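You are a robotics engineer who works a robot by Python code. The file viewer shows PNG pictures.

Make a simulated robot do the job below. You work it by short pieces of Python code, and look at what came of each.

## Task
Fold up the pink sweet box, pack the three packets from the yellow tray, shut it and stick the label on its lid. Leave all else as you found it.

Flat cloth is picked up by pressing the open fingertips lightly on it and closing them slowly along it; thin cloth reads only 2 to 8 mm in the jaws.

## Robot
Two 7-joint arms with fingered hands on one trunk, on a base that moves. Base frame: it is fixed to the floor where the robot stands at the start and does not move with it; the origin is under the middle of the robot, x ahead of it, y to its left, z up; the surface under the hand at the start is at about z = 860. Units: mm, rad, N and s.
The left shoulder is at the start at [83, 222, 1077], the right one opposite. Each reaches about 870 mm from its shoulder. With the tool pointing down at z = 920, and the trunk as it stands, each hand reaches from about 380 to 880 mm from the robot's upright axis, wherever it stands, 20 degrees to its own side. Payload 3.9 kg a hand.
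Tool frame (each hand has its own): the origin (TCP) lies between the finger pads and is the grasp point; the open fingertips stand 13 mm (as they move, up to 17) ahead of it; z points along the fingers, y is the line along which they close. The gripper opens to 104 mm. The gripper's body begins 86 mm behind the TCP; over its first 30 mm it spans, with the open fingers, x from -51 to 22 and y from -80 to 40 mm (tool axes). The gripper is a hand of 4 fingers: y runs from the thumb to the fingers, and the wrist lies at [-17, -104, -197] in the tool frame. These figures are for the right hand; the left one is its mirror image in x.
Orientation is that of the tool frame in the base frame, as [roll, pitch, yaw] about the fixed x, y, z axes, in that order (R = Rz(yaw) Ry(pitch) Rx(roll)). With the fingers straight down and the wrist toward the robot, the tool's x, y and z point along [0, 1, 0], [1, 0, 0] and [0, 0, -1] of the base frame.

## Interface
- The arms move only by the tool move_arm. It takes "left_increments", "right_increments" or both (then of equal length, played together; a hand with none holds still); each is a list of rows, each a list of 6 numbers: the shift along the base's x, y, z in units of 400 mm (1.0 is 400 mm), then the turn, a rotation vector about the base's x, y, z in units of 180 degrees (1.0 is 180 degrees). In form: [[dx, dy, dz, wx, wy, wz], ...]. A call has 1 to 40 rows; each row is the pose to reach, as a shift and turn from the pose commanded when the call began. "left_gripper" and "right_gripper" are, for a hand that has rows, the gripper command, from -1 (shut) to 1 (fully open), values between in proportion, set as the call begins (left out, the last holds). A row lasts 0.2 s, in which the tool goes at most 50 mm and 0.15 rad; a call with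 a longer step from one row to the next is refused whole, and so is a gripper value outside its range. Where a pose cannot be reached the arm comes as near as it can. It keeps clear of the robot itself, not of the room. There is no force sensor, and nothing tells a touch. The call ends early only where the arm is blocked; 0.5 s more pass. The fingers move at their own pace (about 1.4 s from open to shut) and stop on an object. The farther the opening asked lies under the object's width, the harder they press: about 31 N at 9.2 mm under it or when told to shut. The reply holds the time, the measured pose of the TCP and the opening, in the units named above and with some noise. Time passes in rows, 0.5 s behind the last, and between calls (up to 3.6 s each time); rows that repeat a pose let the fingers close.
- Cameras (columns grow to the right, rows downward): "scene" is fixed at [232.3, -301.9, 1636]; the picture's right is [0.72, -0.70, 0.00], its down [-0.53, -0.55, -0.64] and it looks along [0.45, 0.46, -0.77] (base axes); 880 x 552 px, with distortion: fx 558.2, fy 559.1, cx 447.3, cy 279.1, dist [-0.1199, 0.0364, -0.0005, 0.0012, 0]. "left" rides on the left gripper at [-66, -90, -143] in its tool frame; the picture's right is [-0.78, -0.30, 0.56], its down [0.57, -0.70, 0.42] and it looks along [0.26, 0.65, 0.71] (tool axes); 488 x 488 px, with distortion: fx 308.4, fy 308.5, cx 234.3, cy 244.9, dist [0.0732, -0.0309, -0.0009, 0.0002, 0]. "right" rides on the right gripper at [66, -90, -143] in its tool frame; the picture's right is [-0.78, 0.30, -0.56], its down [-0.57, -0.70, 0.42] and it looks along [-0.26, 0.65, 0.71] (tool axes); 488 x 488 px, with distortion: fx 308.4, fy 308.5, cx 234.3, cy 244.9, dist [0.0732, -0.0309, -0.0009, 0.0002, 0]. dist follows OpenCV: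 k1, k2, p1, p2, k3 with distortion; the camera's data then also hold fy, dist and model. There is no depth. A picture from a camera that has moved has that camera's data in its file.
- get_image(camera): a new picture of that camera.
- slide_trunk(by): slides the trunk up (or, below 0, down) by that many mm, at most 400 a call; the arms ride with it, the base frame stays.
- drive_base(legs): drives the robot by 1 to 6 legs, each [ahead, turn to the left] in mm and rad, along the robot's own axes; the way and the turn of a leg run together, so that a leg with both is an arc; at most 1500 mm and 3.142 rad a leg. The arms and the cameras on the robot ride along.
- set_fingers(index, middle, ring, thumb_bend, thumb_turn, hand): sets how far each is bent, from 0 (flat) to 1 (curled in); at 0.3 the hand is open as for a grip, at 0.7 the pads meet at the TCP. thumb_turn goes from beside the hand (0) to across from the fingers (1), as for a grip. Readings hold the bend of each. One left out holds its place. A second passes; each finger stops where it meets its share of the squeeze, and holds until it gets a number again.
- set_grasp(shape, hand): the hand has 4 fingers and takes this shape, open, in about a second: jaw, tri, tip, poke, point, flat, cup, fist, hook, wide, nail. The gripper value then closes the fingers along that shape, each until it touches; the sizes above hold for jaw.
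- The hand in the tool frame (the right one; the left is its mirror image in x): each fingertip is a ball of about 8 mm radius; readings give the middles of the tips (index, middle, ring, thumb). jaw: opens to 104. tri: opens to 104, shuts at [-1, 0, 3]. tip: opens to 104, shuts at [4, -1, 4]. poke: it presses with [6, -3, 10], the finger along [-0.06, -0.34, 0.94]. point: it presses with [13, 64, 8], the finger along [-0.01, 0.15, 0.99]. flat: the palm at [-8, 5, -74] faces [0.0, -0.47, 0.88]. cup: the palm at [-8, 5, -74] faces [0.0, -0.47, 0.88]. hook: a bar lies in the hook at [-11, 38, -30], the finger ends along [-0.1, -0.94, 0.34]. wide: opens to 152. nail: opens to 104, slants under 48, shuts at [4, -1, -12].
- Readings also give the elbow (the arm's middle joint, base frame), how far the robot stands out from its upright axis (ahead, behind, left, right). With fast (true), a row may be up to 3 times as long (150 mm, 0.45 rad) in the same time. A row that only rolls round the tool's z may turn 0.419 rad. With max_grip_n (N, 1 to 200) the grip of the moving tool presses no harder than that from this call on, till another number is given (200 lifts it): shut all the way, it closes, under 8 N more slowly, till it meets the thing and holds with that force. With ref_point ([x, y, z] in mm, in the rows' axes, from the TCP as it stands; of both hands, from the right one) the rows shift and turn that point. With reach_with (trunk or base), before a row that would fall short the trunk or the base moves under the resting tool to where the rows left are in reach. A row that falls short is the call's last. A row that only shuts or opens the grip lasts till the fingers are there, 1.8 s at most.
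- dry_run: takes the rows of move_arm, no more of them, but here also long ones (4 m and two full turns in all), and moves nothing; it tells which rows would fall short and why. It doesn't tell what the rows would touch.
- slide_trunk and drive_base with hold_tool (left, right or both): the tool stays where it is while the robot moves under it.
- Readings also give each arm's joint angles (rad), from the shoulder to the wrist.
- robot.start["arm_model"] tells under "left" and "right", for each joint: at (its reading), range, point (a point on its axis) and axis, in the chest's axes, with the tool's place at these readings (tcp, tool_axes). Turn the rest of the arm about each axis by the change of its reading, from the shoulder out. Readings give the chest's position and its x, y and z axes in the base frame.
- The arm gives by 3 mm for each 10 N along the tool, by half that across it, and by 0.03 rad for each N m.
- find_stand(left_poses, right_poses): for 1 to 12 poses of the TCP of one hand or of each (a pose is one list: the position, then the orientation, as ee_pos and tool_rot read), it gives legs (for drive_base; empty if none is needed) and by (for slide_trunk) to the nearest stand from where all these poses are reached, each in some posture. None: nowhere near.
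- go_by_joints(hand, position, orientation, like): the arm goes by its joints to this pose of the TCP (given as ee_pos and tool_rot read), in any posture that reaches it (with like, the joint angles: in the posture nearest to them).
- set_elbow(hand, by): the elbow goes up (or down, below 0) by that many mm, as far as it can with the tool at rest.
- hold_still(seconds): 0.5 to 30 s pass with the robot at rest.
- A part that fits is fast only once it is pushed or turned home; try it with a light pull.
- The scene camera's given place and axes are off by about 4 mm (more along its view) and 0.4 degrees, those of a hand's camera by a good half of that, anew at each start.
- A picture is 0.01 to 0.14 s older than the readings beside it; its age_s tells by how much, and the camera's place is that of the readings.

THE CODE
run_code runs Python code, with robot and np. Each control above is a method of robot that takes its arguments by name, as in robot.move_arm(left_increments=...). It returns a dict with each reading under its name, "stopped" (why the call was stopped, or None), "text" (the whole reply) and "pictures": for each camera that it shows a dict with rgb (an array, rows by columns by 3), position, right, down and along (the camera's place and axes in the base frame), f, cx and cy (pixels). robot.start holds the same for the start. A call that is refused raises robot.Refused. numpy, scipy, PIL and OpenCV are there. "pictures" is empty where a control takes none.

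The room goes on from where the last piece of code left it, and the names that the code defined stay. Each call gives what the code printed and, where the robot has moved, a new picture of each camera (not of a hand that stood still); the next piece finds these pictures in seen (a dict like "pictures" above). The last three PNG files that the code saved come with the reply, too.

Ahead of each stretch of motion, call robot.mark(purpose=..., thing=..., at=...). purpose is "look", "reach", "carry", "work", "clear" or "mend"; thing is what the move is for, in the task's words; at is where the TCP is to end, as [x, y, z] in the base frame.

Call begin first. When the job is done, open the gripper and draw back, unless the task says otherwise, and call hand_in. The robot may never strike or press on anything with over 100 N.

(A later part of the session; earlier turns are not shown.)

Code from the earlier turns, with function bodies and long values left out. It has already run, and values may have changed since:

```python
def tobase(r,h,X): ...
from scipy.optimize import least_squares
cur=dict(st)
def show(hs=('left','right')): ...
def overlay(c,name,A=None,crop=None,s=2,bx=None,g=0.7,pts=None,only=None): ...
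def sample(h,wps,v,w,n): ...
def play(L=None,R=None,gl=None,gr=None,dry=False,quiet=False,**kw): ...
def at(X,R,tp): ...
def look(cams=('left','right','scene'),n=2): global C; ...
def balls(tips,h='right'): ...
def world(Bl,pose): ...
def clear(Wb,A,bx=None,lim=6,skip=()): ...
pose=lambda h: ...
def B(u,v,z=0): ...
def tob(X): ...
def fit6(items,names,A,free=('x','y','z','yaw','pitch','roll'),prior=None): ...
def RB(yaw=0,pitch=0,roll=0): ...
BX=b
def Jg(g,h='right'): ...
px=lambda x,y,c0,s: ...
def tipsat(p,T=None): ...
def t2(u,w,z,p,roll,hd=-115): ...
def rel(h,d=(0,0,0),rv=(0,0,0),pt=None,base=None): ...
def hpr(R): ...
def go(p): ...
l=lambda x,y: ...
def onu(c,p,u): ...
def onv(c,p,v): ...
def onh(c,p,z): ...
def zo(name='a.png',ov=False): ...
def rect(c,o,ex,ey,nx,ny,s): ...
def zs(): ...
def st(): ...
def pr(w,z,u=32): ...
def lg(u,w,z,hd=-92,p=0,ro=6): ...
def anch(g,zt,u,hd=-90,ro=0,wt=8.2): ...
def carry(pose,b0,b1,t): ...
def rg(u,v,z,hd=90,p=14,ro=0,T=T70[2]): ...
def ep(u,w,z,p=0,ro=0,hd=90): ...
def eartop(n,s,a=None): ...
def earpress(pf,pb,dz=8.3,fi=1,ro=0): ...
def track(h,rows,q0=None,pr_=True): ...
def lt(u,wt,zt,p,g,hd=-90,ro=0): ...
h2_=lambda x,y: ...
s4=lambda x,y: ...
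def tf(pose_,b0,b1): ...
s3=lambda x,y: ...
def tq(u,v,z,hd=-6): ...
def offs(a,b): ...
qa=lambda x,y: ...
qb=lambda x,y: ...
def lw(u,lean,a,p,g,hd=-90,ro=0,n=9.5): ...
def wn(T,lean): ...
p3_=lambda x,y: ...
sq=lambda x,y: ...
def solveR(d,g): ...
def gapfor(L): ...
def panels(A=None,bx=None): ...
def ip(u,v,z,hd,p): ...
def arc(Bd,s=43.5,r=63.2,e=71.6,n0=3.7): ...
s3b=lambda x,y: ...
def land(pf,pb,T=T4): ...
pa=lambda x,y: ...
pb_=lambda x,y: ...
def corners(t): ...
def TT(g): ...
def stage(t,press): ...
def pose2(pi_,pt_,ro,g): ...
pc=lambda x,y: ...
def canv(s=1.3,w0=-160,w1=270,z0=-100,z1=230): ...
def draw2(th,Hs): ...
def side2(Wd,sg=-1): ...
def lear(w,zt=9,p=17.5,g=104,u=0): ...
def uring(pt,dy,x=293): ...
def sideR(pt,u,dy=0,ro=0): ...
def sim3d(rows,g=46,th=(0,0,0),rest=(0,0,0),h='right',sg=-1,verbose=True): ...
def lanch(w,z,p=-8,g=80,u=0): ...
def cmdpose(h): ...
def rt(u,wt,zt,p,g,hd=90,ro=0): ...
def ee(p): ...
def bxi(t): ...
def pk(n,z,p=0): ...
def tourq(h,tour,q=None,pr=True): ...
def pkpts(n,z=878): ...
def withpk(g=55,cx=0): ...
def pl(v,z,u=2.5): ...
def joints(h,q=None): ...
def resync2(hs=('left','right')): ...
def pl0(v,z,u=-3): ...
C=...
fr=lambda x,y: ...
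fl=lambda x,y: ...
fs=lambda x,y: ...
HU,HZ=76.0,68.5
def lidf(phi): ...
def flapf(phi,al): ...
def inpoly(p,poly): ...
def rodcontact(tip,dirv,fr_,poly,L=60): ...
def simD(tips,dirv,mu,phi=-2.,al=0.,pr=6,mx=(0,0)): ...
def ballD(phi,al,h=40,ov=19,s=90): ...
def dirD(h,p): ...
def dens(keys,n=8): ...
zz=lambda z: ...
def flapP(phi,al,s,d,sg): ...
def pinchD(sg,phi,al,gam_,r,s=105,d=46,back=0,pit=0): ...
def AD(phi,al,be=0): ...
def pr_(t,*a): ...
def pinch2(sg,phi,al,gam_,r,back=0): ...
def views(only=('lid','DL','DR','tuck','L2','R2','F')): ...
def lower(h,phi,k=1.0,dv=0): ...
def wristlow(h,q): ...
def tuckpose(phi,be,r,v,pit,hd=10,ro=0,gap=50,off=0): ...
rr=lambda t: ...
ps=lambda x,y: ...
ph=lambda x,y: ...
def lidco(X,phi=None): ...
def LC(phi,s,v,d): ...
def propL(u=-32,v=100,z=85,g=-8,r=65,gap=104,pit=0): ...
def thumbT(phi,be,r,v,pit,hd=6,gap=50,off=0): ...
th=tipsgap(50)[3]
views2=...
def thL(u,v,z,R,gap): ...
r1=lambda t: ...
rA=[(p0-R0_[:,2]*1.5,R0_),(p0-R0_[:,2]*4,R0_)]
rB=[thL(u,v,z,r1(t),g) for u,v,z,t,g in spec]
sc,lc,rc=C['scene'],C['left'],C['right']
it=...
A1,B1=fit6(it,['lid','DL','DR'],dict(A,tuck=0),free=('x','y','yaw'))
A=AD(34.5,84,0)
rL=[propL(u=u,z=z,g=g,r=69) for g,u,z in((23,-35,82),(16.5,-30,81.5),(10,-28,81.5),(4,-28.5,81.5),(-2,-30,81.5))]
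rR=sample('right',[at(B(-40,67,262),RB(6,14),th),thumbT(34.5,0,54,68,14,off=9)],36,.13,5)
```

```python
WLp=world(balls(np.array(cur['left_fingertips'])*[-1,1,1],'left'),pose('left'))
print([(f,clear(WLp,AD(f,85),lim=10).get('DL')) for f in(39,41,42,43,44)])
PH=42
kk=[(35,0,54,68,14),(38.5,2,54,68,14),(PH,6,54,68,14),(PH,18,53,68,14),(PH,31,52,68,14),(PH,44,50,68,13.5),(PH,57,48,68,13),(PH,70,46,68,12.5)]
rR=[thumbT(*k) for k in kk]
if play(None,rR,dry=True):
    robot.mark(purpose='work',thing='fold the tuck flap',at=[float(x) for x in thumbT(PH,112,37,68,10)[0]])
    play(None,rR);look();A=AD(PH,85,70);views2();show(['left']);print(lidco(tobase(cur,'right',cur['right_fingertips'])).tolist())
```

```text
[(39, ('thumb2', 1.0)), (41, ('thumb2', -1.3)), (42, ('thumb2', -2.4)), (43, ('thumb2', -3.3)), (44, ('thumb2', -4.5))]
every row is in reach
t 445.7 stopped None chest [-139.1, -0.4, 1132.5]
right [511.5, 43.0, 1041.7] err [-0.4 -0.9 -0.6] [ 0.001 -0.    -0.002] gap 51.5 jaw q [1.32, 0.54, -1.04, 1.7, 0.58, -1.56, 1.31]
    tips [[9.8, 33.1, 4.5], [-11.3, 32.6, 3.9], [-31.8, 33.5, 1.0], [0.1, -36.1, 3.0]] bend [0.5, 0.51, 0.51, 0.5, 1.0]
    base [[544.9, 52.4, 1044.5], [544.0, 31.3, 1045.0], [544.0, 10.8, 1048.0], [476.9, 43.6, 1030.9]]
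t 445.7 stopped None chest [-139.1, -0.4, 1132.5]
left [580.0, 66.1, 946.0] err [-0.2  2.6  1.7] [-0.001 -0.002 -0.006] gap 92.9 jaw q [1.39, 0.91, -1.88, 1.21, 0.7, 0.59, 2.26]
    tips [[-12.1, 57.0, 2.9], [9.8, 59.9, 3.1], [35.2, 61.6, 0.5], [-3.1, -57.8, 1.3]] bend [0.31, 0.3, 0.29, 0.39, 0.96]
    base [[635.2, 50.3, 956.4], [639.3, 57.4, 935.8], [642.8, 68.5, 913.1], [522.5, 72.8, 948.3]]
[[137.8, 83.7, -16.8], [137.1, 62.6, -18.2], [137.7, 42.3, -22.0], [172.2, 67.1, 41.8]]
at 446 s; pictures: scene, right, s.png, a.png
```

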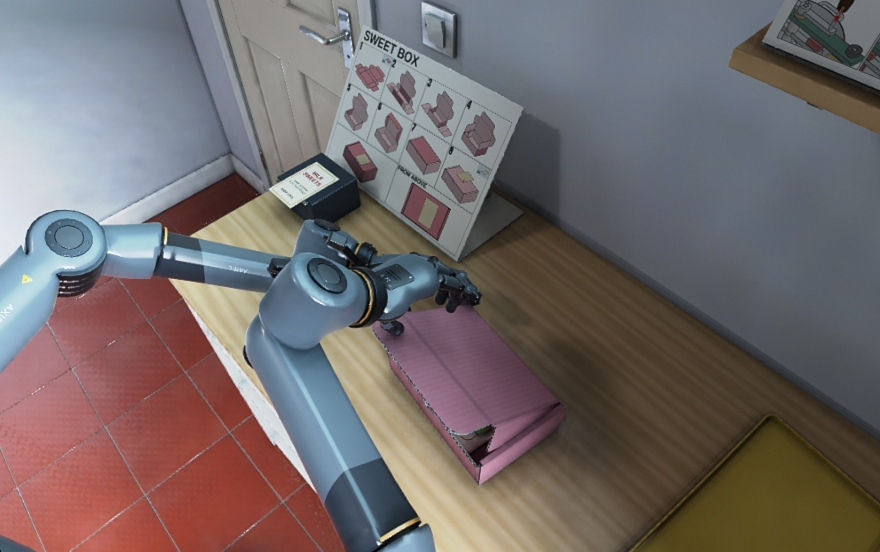

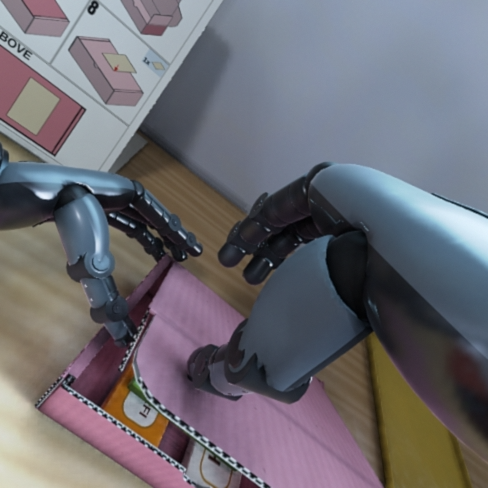

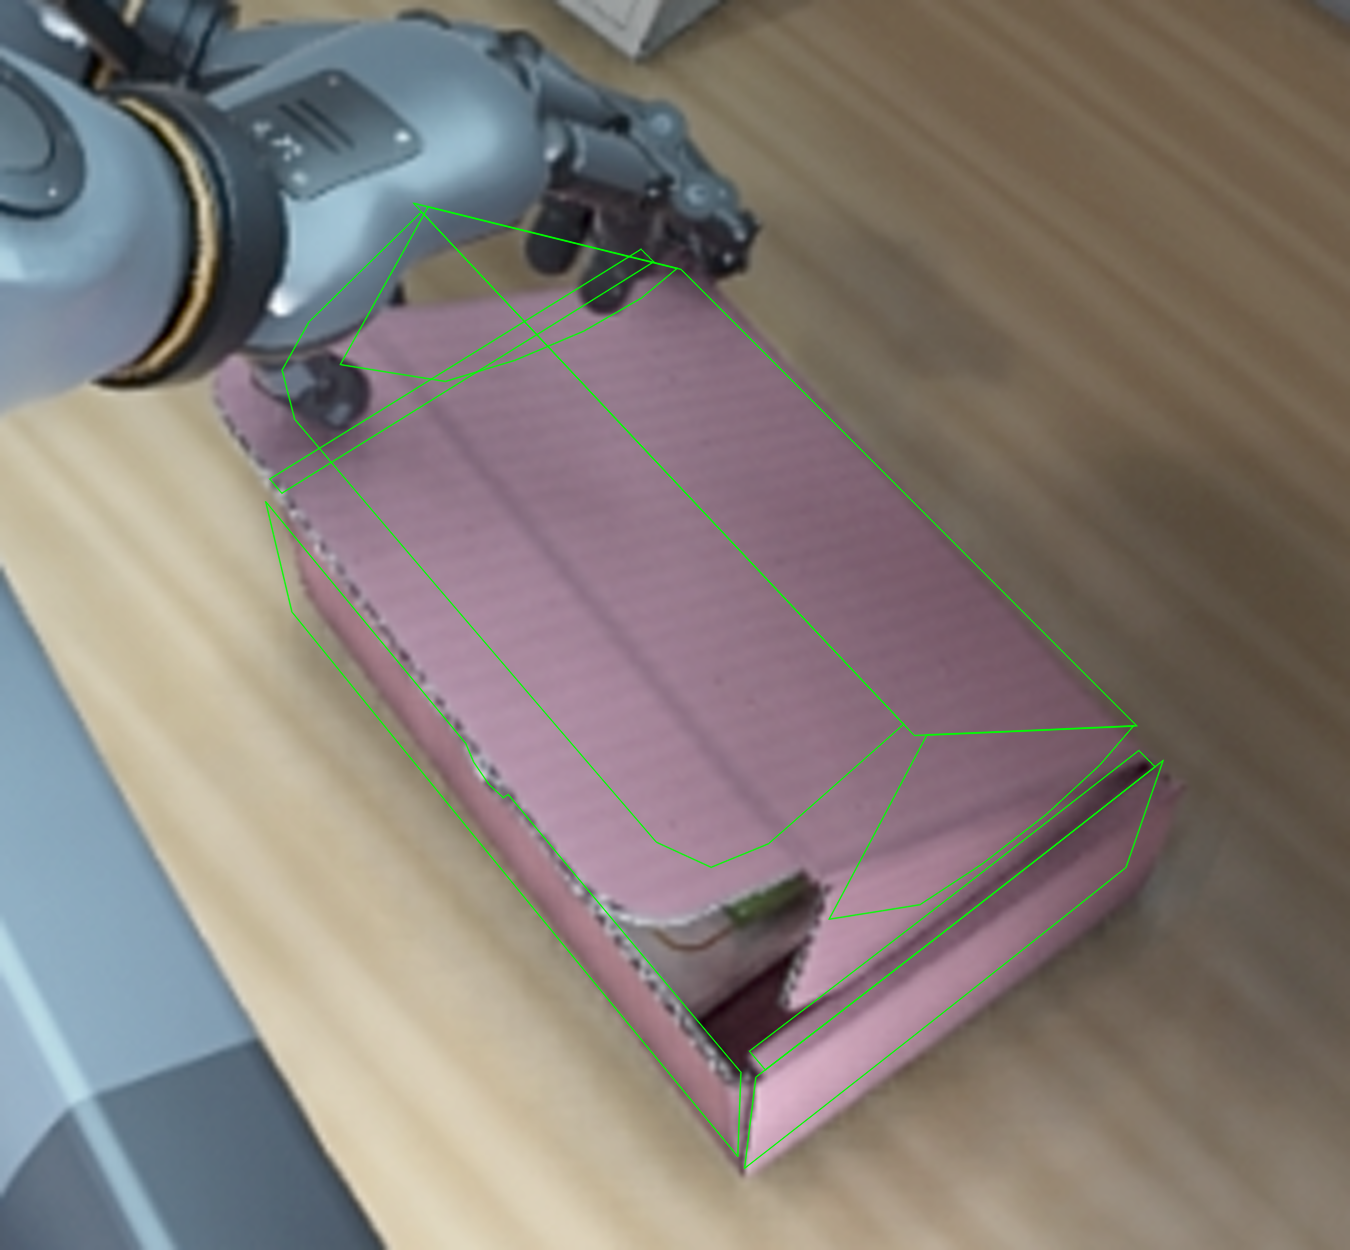

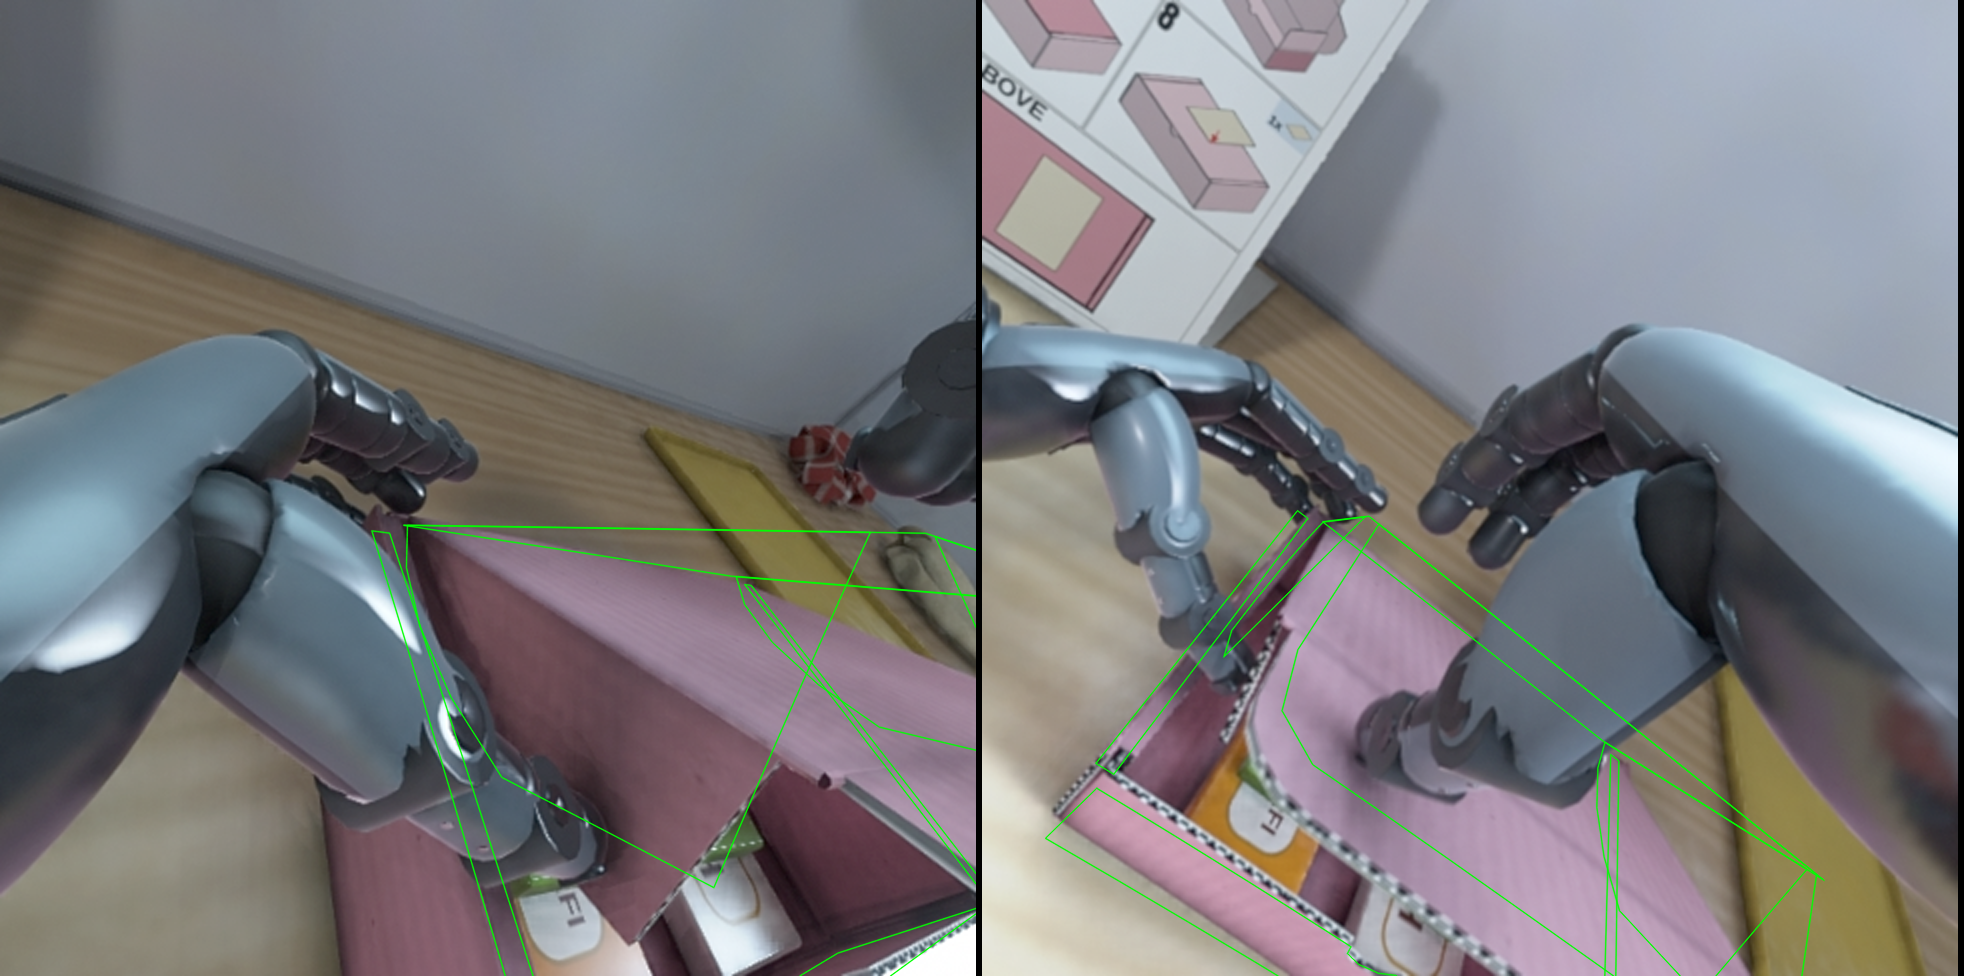

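```python
look(n=3)
overlay(C['scene'],'s.png',None,crop=(360,290,580,495),s=6,g=0.6)
overlay(C['right'],'r.png',None,crop=(20,230,280,488),s=5,g=0.6)
overlay(C['left'],'l.png',None,crop=(140,220,488,488),s=4,g=0.55)
```

```text
at 449 s; pictures: s.png, r.png, l.png
```

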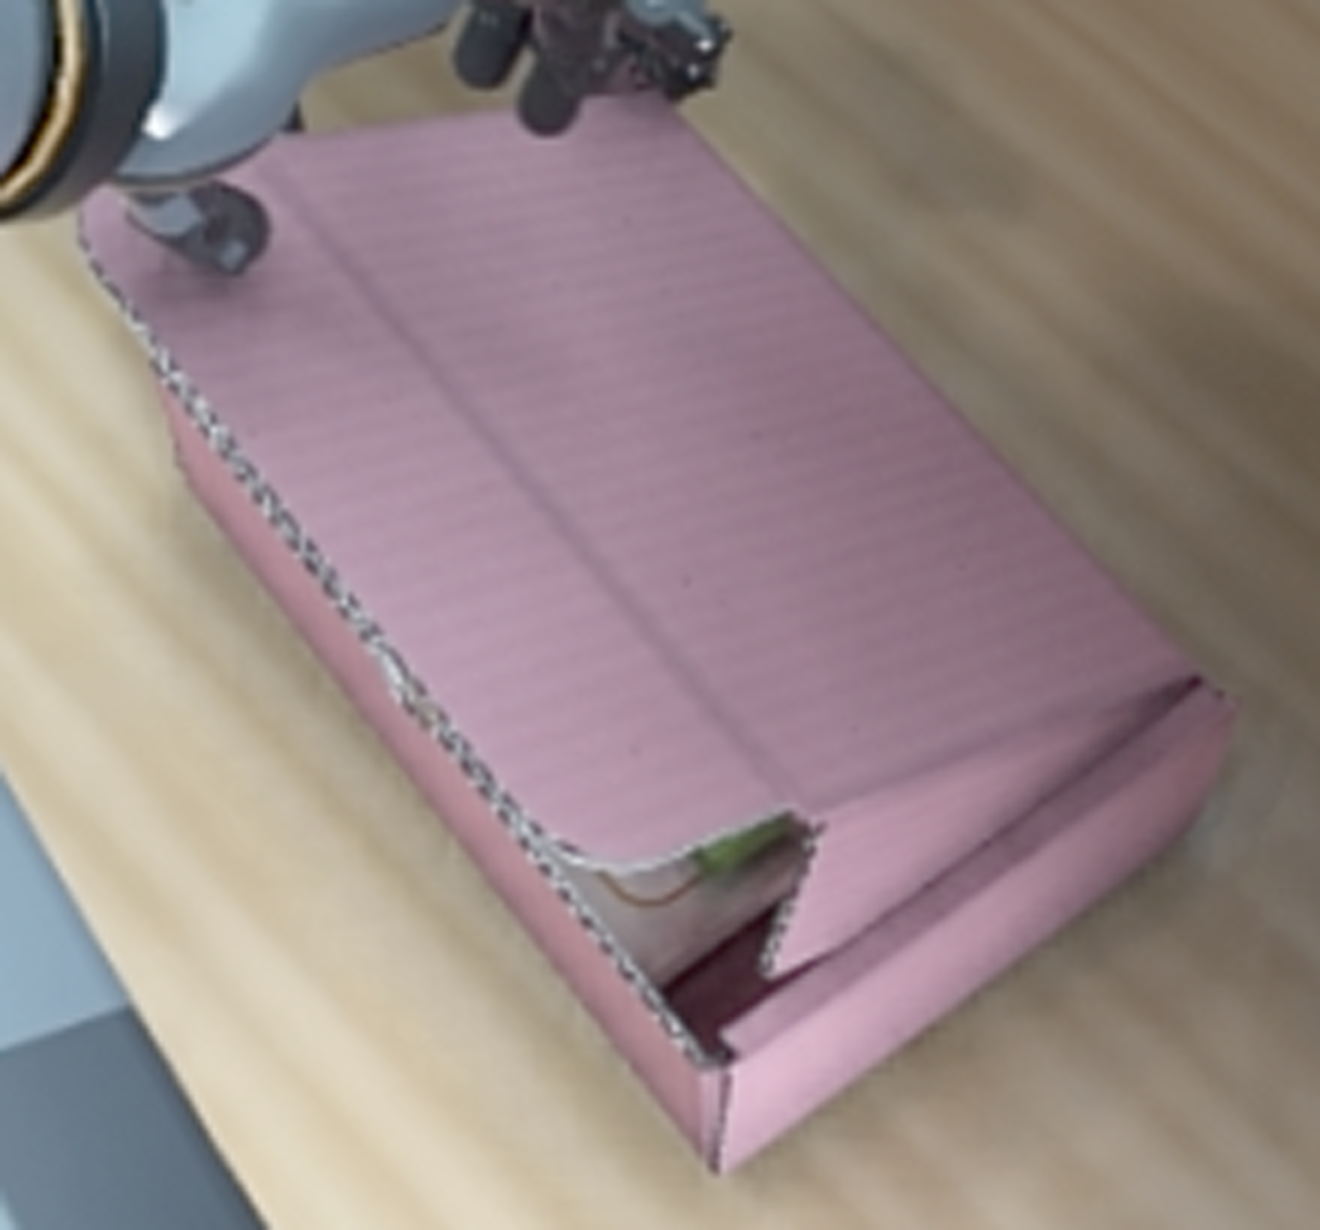

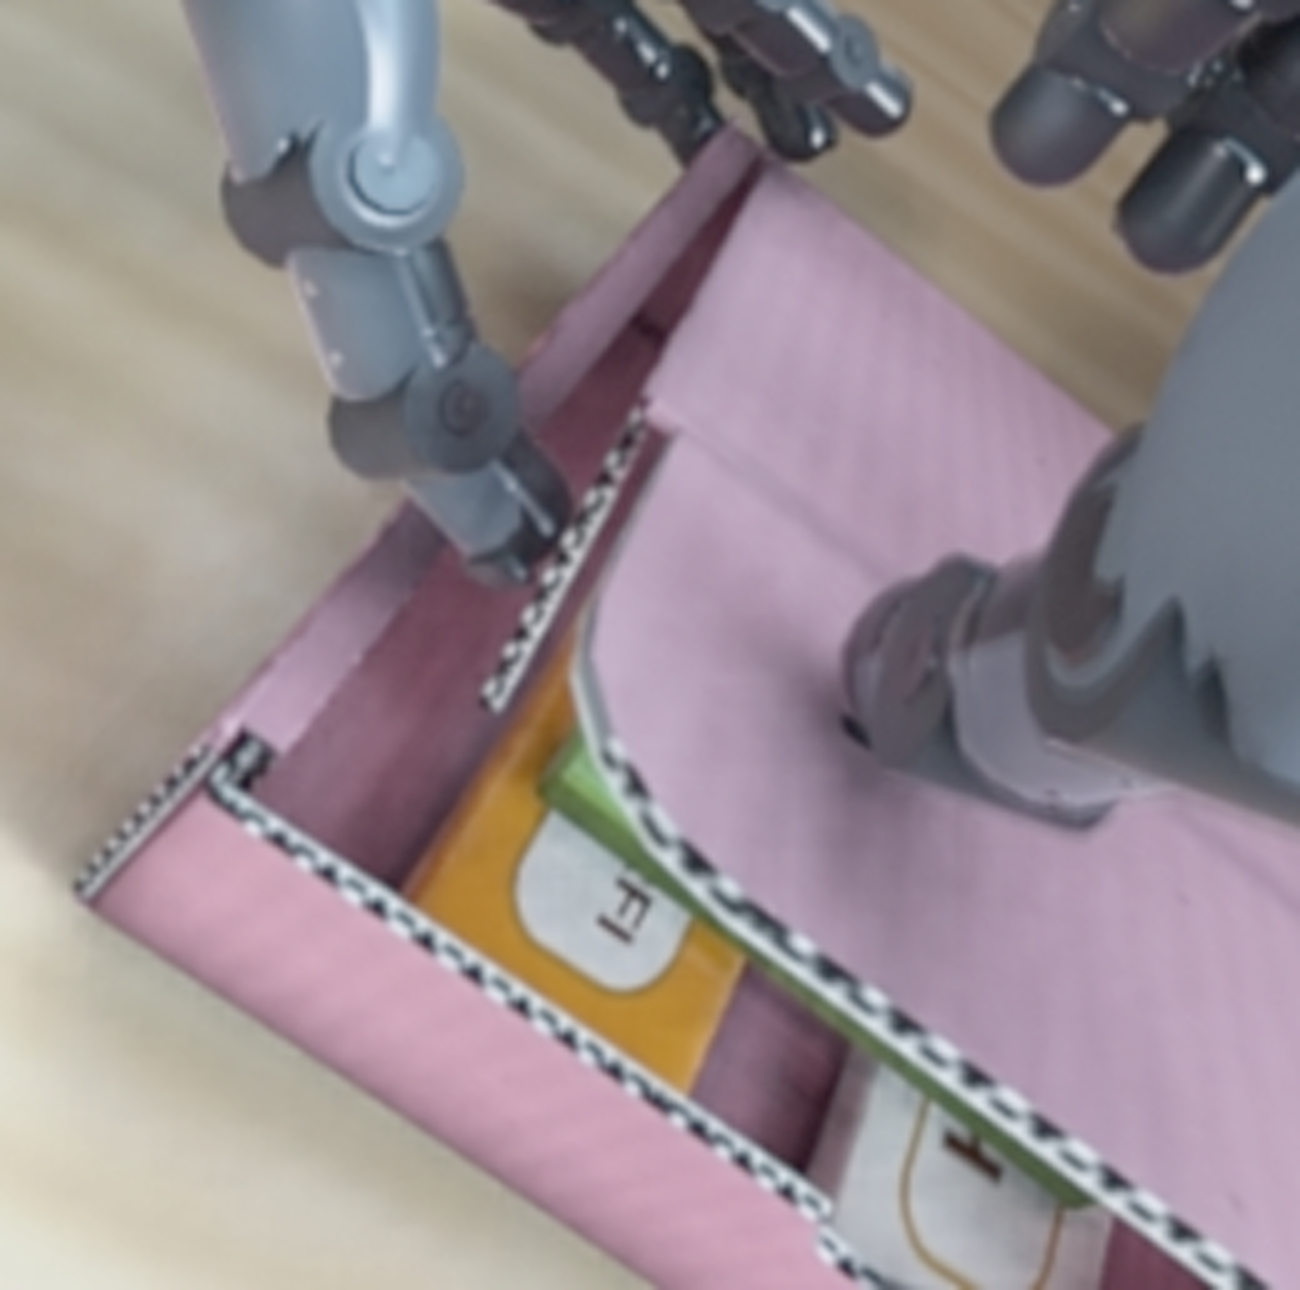

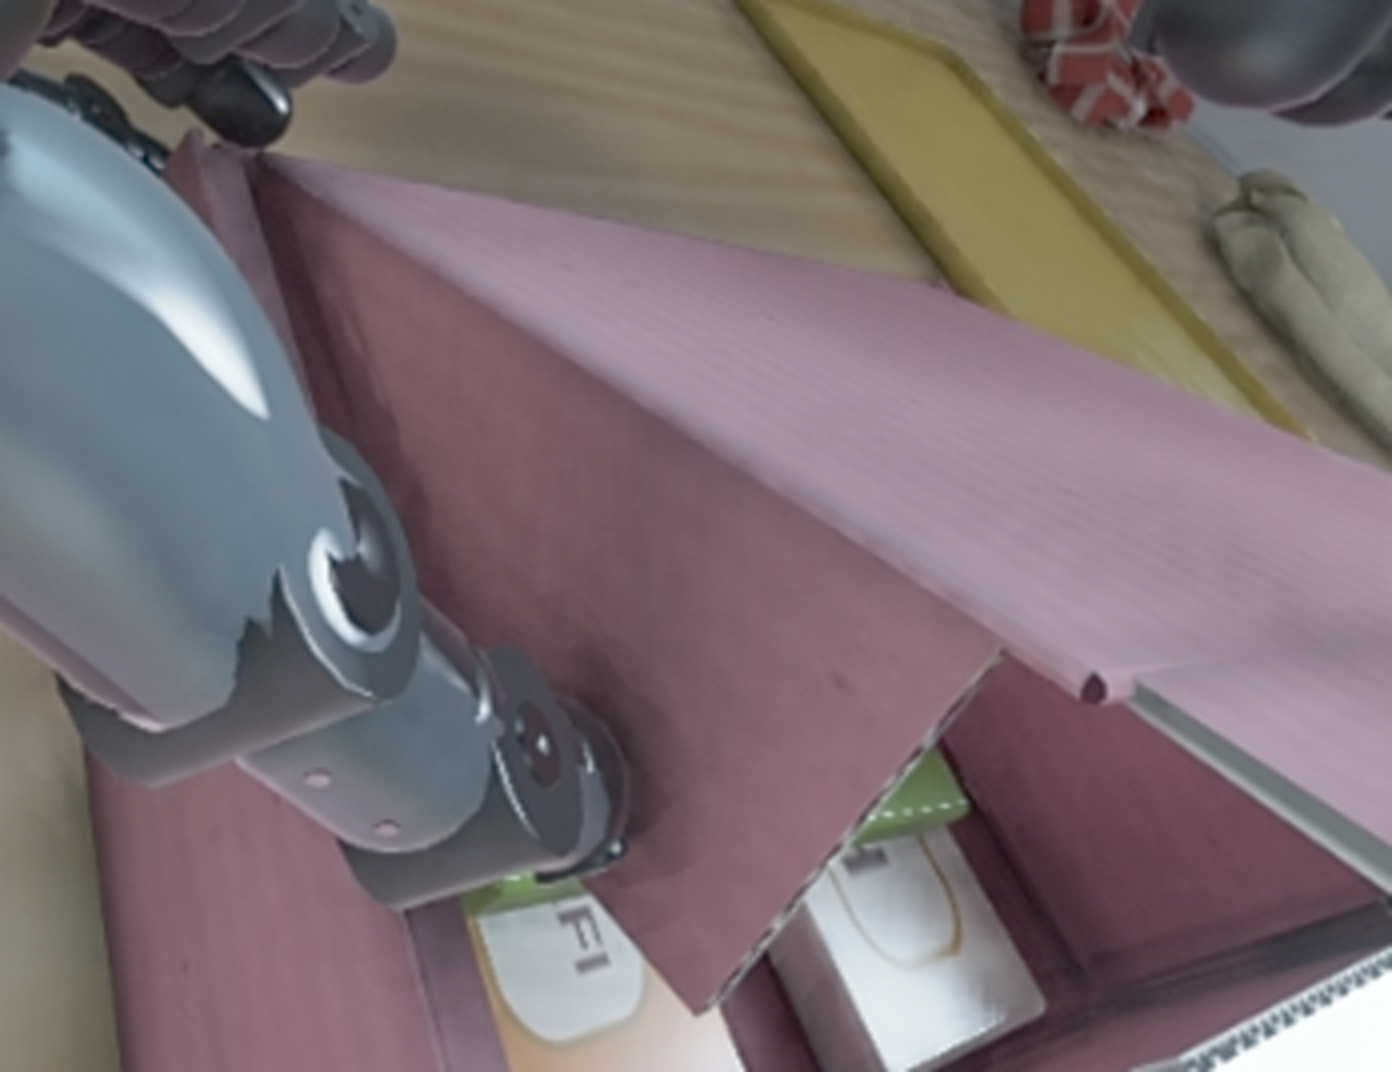

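```python
sc,lc,rc=C['scene'],C['left'],C['right']
p6=lambda x,y:px(x,y,(360,290),6);pR=lambda x,y:px(x,y,(20,230),5);pL=lambda x,y:px(x,y,(140,220),4)
it=[(sc,'R1',0,p6(718,1168)),(sc,'R1',2,p6(1236,705)),(sc,'F',8,p6(715,1060)),(sc,'DR',5,p6(770,972)),(sc,'lid',3,p6(808,822)),(sc,'F',1,p6(184,470)),
(rc,'L1',2,pR(735,132)),(rc,'L1',1,pR(232,728)),(rc,'F',2,pR(228,785)),(rc,'L1',0,pR(92,893)),(rc,'DL',5,pR(497,712)),(rc,'tuck',4,pR(650,845)),(rc,'tuck',3,pR(585,745)),(rc,'tuck',1,pR(668,440)),(lc,'DL',5,pL(708,1012)),(lc,'lid',2,pL(1100,698)),(lc,'L1',2,pL(203,145))]
it=[i for i in it if not(i[1]=='tuck' and i[2]in(3,4,1))]+[(rc,'tuck',0+1,pR(668,440))][:0]
print(panels(A)['tuck'].shape,tob(panels(AD(0,0,0))['tuck']).tolist())
fit6(it,['lid','DL','DR','F'],AD(58,90,10),prior={'F':(87.5,1)})
A1,B1=fit6(it,['lid','DL','DR','F'],AD(58,90,10),free=('x','y','yaw'),prior={'F':(87.5,1)})
BX.update(B1);A=A1;views2();print(lidco(tobase(cur,'right',cur['right_fingertips'])).tolist(),tob(tobase(cur,'left',cur['left_fingertips'])).tolist())
def sim2(path,mu,phi=58.,be=8.,fr=15,pr=4,Rb=7.8,mxl=58,mxt=15):
    "path rows: (uf,zf,pitch,sep): finger ball centre, thumb = finger - sep*y"
    K=1.5;ft=[0.,0.];out=[];prevB=None;fl=0.
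    def frame(x):
        f,p=np.radians(x[0]),np.radians(x[0]+x[1]);e=np.array([-np.sin(p),np.cos(p)]);n=np.array([np.cos(p),np.sin(p)])
        return np.array([HU,HZ])+146*np.array([-np.sin(f),np.cos(f)])+1.5*n,e,n
    for j,(u,z,p,sep) in enumerate(path):
        y=np.array([np.cos(np.radians(p)),np.sin(np.radians(p))]);Bs=[np.array([u,z]),np.array([u,z])-sep*y]
        if prevB is None: prevB=(Bs,p)
        x0=np.array([phi,be]);O,e,n=frame(x0);cs=[]
        for i,c in enumerate(Bs):
            r=np.clip((c-O)@e,0,61.5);X=O+r*e;dv=c-X;g=np.linalg.norm(dv)-Rb-1.5;m=dv/np.linalg.norm(dv);t=np.array([-m[1],m[0]]);loc=(r+1.5*m@e,1.5*m@n)
            P=lambda x,loc=loc:(lambda f:f[0]+loc[0]*f[1]+loc[1]*f[2])(frame(x));P0=P(x0)
            J=np.stack([(P(x0+[.01,0])-P0),(P(x0+[0,.01])-P0)],1)*5729.6
            ds=(c-prevB[0][i])@t-Rb*np.radians(p-prevB[1]);cs.append((g,m,t,P,P0,J,ds,r))
        prevB=(Bs,p)
        def F(x,i):
            g,m,t,P,P0,J,ds,r=cs[i];dP=P(x)-P0;N=K*max(0,-(g-dP@m));T=np.clip(ft[i]+K*(ds-dP@t),-mu*N,mu*N);return N,T
        def res(x):
            Q=sum(cs[i][5].T@(-F(x,i)[0]*cs[i][1]+F(x,i)[1]*cs[i][2]) for i in(0,1))
            return [Q[0]-1.77*(x[0]-(.52*max(mxl,x[0])-4))+24*np.sin(np.radians(x[0]))-np.clip(fl+60*(x[0]-phi),-fr,fr),Q[1]-1.7*(x[1]-max(0,.52*max(mxt,x[1])-6))+2*np.sin(np.radians(x[0]+x[1]))]
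        x=least_squares(res,x0+[.01,.01],xtol=1e-9).x;NT=[F(x,i) for i in(0,1)];ft=[a[1] for a in NT];fl=np.clip(fl+60*(x[0]-phi),-fr,fr);phi,be=x;mxl=max(mxl,phi);mxt=max(mxt,be)
        out.append((phi,be,cs[0][7],NT[0][0],NT[1][0]))
        if pr and(j%pr==0 or j==len(path)-1): print(j,'phi %.0f be %.0f r %.0f Nf %.2f Tf %.2f Nt %.2f Tt %.2f'%(phi,be,cs[0][7],*NT[0],*NT[1]))
    return np.array(out)
def fball(phi,be,r,off=0):
    b=np.radians(be);o=10.8+off;X=LC(phi,146+r*np.cos(b)+o*np.sin(b),0,r*np.sin(b)-o*np.cos(b));return X[0],X[2]
def redge(phi,be,p,sep):
    eps=np.radians(phi+be-p);nt=9.3-sep*np.cos(eps);return 61.5+np.sqrt(max(0,9.3**2-nt**2))-sep*np.sin(eps)
def mkpath(keys,n=10,err=(0,0)):
    P=[]
    for phi,be,p,sep,r,off in dens(keys,n):
        u,z=fball(phi,be,r,off);P.append((u+err[0],z+err[1],p,sep))
    return P
def keysB(sep):
    k=[(52,0,5),(54,8,8),(53,20,16),(51,35,26),(49,50,36),(47,65,45),(45,80,52),(44,92,55)]
    K_=[(52,0,5,sep,redge(52,0,5,sep)+2,6)]+[(a,b,p,sep,redge(a,b,p,sep)+(2 if b==0 else 0),0) for a,b,p in k];r=K_[-1][4]
    return K_+[(44,103,50,sep,r-2.3,0),(46,113,44,sep,r-5,0)]
for sep in(17,22,26):
    print(sep,np.round([k[4] for k in keysB(sep)]))
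    for mu in(.25,.5,1):
        print(' ',mu,[ (lambda o:o[-1,:3].round().tolist()+[round(o[:,3:].max(),1)])(sim2(mkpath(keysB(sep),10,e),mu,phi=52,be=0,pr=0,fr=25)) for e in((0,0),(3,0),(-3,0),(0,3),(0,-3))])
```

```text
(8, 3) [[76.5, -99.0, 214.4], [76.5, 99.0, 214.4], [76.5, 97.5, 257.4], [76.5, 92.0, 271.4], [76.5, 78.0, 277.4], [76.5, -78.0, 277.4], [76.5, -92.0, 271.4], [76.5, -97.5, 257.4]]
{'lid': 63.3, 'DL': 102.6, 'DR': 87.4, 'F': 86.3} {'x': 540.8, 'y': -35.9, 'z': 862.1, 'yaw': -8.7, 'pitch': 1.1, 'roll': 0.5} res [1.2 0.5 1.3 0.2 0.2 2.5 2.  1.  2.1 2.9 1.4 0.7 0.  1.2]
{'lid': 62.4, 'DL': 102.4, 'DR': 86.8, 'F': 86.7} {'x': 541.8, 'y': -36.8, 'z': 862.4, 'yaw': -8.8, 'pitch': 0.0, 'roll': 0.0} res [0.7 1.  1.3 0.3 1.3 3.6 2.5 2.2 1.7 1.4 1.5 0.6 0.3 1.8]
[[131.7, 88.6, -55.3], [130.0, 67.7, -56.9], [128.7, 47.4, -61.1], [182.1, 69.5, -10.7]] [[78.9, 100.4, 94.0], [81.8, 108.1, 73.4], [83.6, 119.6, 50.7], [-35.9, 105.4, 85.9]]
17 [60. 60. 57. 57. 56. 56. 55. 53. 51. 49. 46.]
  0.25 [[74.0, 50.0, 0.0, np.float64(1.9)], [74.0, 12.0, 0.0, np.float64(1.2)], [46.0, 108.0, 49.0, np.float64(2.0)], [44.0, 110.0, 49.0, np.float64(2.0)], [47.0, 113.0, 48.0, np.float64(2.1)]]
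  0.5 [[45.0, 111.0, 50.0, np.float64(2.0)], [74.0, 6.0, 0.0, np.float64(0.8)], [45.0, 108.0, 50.0, np.float64(1.9)], [44.0, 110.0, 51.0, np.float64(1.9)], [46.0, 113.0, 50.0, np.float64(2.0)]]
  1 [[45.0, 111.0, 51.0, np.float64(2.0)], [46.0, 115.0, 45.0, np.float64(2.2)], [45.0, 108.0, 51.0, np.float64(1.9)], [43.0, 110.0, 51.0, np.float64(1.9)], [45.0, 113.0, 51.0, np.float64(2.0)]]
22 [55. 55. 52. 52. 52. 51. 51. 49. 47. 45. 42.]
  0.25 [[67.0, 7.0, 0.0, np.float64(2.9)], [74.0, 10.0, 0.0, np.float64(1.4)], [68.0, 3.0, 2.0, np.float64(1.4)], [66.0, 3.0, 0.0, np.float64(1.3)], [46.0, 113.0, 44.0, np.float64(2.4)]]
  0.5 [[45.0, 111.0, 46.0, np.float64(2.5)], [74.0, 7.0, 0.0, np.float64(2.8)], [68.0, 6.0, 1.0, np.float64(2.5)], [66.0, 7.0, 0.0, np.float64(2.6)], [46.0, 112.0, 46.0, np.float64(2.5)]]
  1 [[45.0, 111.0, 46.0, np.float64(2.4)], [74.0, 6.0, 0.0, np.float64(2.8)], [45.0, 108.0, 47.0, np.float64(2.4)], [44.0, 109.0, 46.0, np.float64(3.0)], [46.0, 112.0, 46.0, np.float64(2.2)]]
26 [48. 48. 48. 48. 48. 47. 47. 46. 44. 41. 39.]
  0.25 [[66.0, 3.0, 0.0, np.float64(0.6)], [65.0, 3.0, 0.0, np.float64(8.3)], [66.0, 3.0, 2.0, np.float64(0.5)], [65.0, 3.0, 1.0, np.float64(2.3)], [67.0, 3.0, 0.0, np.float64(1.1)]]
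  0.5 [[66.0, 3.0, 0.0, np.float64(3.7)], [65.0, 3.0, 0.0, np.float64(8.3)], [66.0, 3.0, 2.0, np.float64(0.5)], [65.0, 3.0, 1.0, np.float64(2.3)], [67.0, 3.0, 0.0, np.float64(1.1)]]
  1 [[66.0, 2.0, 0.0, np.float64(3.7)], [65.0, 15.0, 0.0, np.float64(8.3)], [66.0, 3.0, 2.0, np.float64(0.5)], [65.0, 2.0, 1.0, np.float64(2.3)], [67.0, 14.0, 0.0, np.float64(2.5)]]
at 449 s; pictures: s.png, a.png
```

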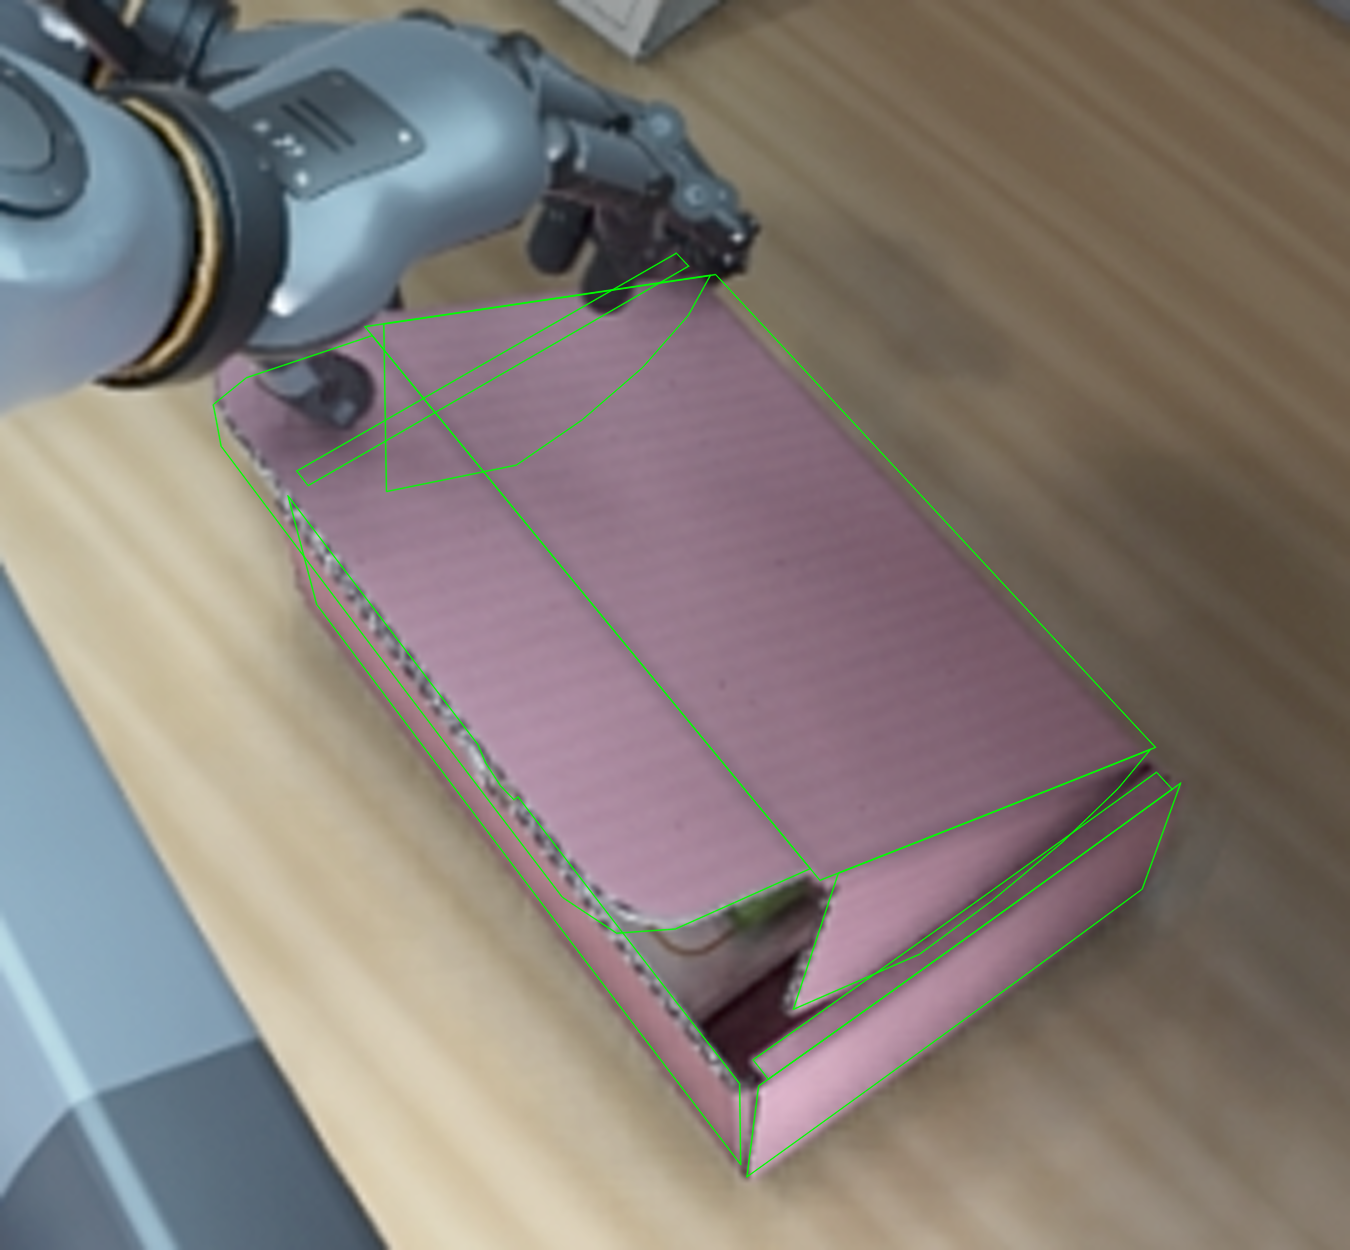

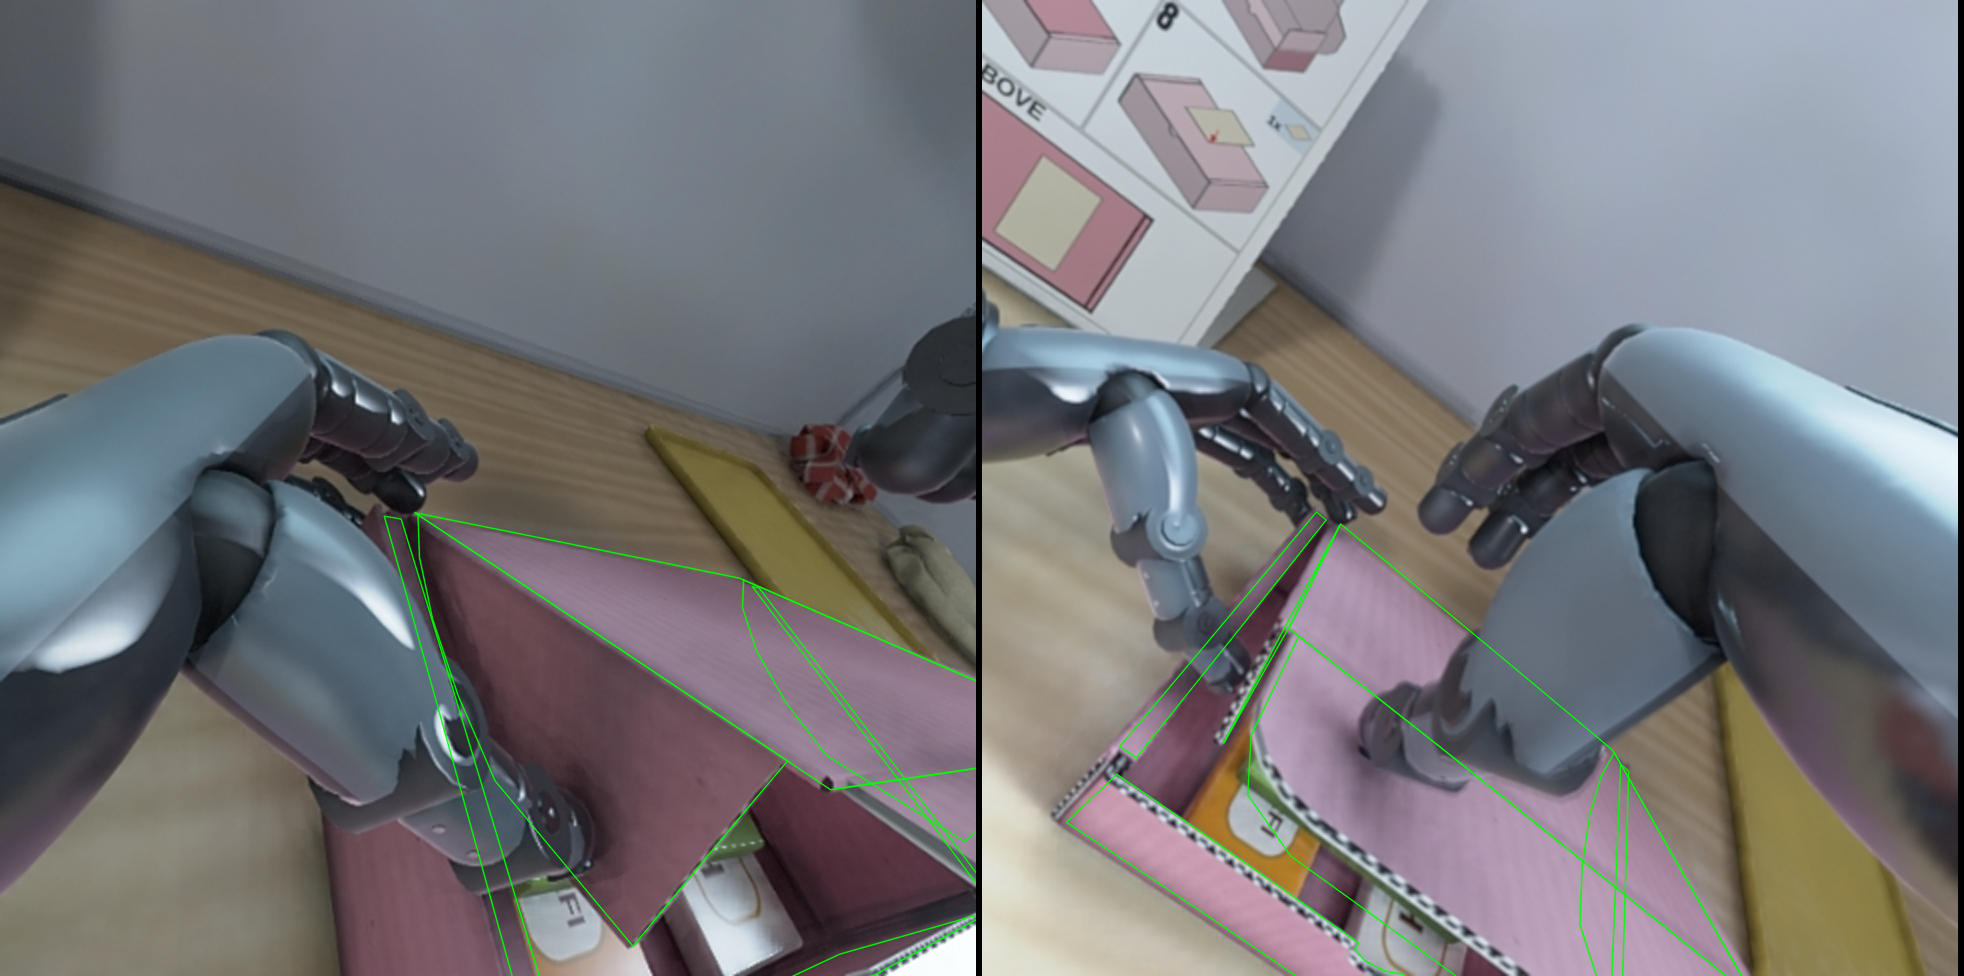

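```python
def tipXY(phi,be):
    b=np.radians(be);X=LC(phi,146+61.5*np.cos(b)+1.5*np.sin(b),0,61.5*np.sin(b)-1.5*np.cos(b));return np.array([X[0],X[2]])
def seat(phi,be,p,sep=17):
    "finger ball centre with the tuck's edge seated"
    eps=phi+be-p;a=np.degrees(np.arccos(sep/2/9.3));y=np.array([np.cos(np.radians(p)),np.sin(np.radians(p))]);z=np.array([y[1],-y[0]])
    if eps<=a: return tipXY(phi,be)+y*sep/2-z*np.sqrt(9.3**2-(sep/2)**2)
    return np.array(fball(phi,be,redge(phi,be,p,sep)))
def path2(ph0,ks,tail,err,n=10):
    p0=ks[0][2];z=np.array([np.sin(np.radians(p0)),-np.cos(np.radians(p0))]);y=np.array([-z[1],z[0]])
    K_=[(*(seat(ph0,0,p0)-z*14),p0),(*(seat(ph0,0,p0)-z*2),p0)]+[(*seat(*k),k[2]) for k in ks]
    r=redge(*ks[-1],17);K_+=[(*fball(a,b,r-dr),p) for a,b,p,dr in tail]
    return [(u+err[0],z_+err[1],p,17) for u,z_,p in dens(K_,n)]
tail=[(44,105,56,2),(46,114,46,5)]
for name,ph0,ks in(('e15',38,[(44,4,30),(48,14,42),(47,30,52),(46,50,60),(45,72,63),(44,92,62)]),('e30',38,[(44,4,20),(48,14,30),(47,30,42),(46,50,52),(45,72,58),(44,92,60)]),('e0',38,[(44,4,42),(48,14,52),(47,30,60),(46,50,64),(45,72,64),(44,92,62)]),('low',38,[(40,4,30),(42,14,38),(41,30,48),(40,50,55),(40,72,58),(41,92,58)])):
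    print(name)
    for mu in(.2,.4,1):
        print(' ',mu,[(lambda o:o[-1,:3].round().astype(int).tolist()+[float(round(o[:,3:].max(),1))])(sim2(path2(ph0,ks,tail,e),mu,phi=ph0,be=0,pr=0,fr=15)) for e in((0,0),(4,0),(-4,0),(0,4),(0,-4))])
```

```text
e15
  0.2 [[69, -2, 0, 2.2], [68, 3, 0, 3.5], [70, -4, 2, 2.2], [68, -3, 0, 2.1], [71, 0, 0, 2.1]]
  0.4 [[45, 112, 51, 2.8], [45, 116, 50, 5.0], [46, 108, 51, 4.0], [44, 110, 51, 5.0], [47, 114, 50, 2.5]]
  1 [[45, 112, 51, 2.0], [44, 116, 51, 5.0], [44, 109, 56, 1.7], [42, 111, 56, 1.8], [47, 114, 51, 2.0]]
e30
  0.2 [[46, 112, 49, 4.5], [75, 3, 0, 0.4], [70, -2, 2, 2.5], [68, -3, 0, 2.1], [47, 114, 49, 2.9]]
  0.4 [[45, 112, 51, 2.3], [75, 3, 0, 2.4], [46, 108, 50, 2.9], [44, 110, 50, 3.0], [47, 114, 50, 2.4]]
  1 [[45, 112, 51, 2.0], [75, 15, 0, 4.2], [46, 108, 52, 1.9], [44, 110, 52, 1.9], [46, 114, 51, 2.1]]
e0
  0.2 [[69, -2, 0, 2.2], [68, 3, 0, 1.8], [70, -4, 2, 2.2], [68, -3, 0, 2.1], [71, 0, 0, 2.1]]
  0.4 [[45, 112, 51, 3.4], [45, 116, 51, 3.2], [48, 30, 18, 13.0], [42, 111, 56, 5.4], [47, 114, 50, 2.8]]
  1 [[45, 112, 51, 2.0], [44, 116, 51, 3.9], [45, 109, 55, 1.8], [42, 111, 55, 1.8], [47, 114, 51, 2.0]]
low
  0.2 [[69, -2, 0, 2.1], [68, 3, 0, 3.5], [70, -4, 2, 2.2], [68, -3, 0, 2.1], [70, 0, 0, 2.1]]
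  0.4 [[44, 31, 18, 12.2], [68, 3, 0, 5.0], [44, 30, 21, 11.7], [68, -4, 1, 2.0], [47, 114, 50, 2.9]]
  1 [[45, 112, 51, 2.0], [44, 116, 51, 5.0], [44, 109, 57, 1.7], [42, 111, 57, 1.8], [47, 114, 51, 2.3]]
at 449 s; pictures: none, as the robot has not moved
```

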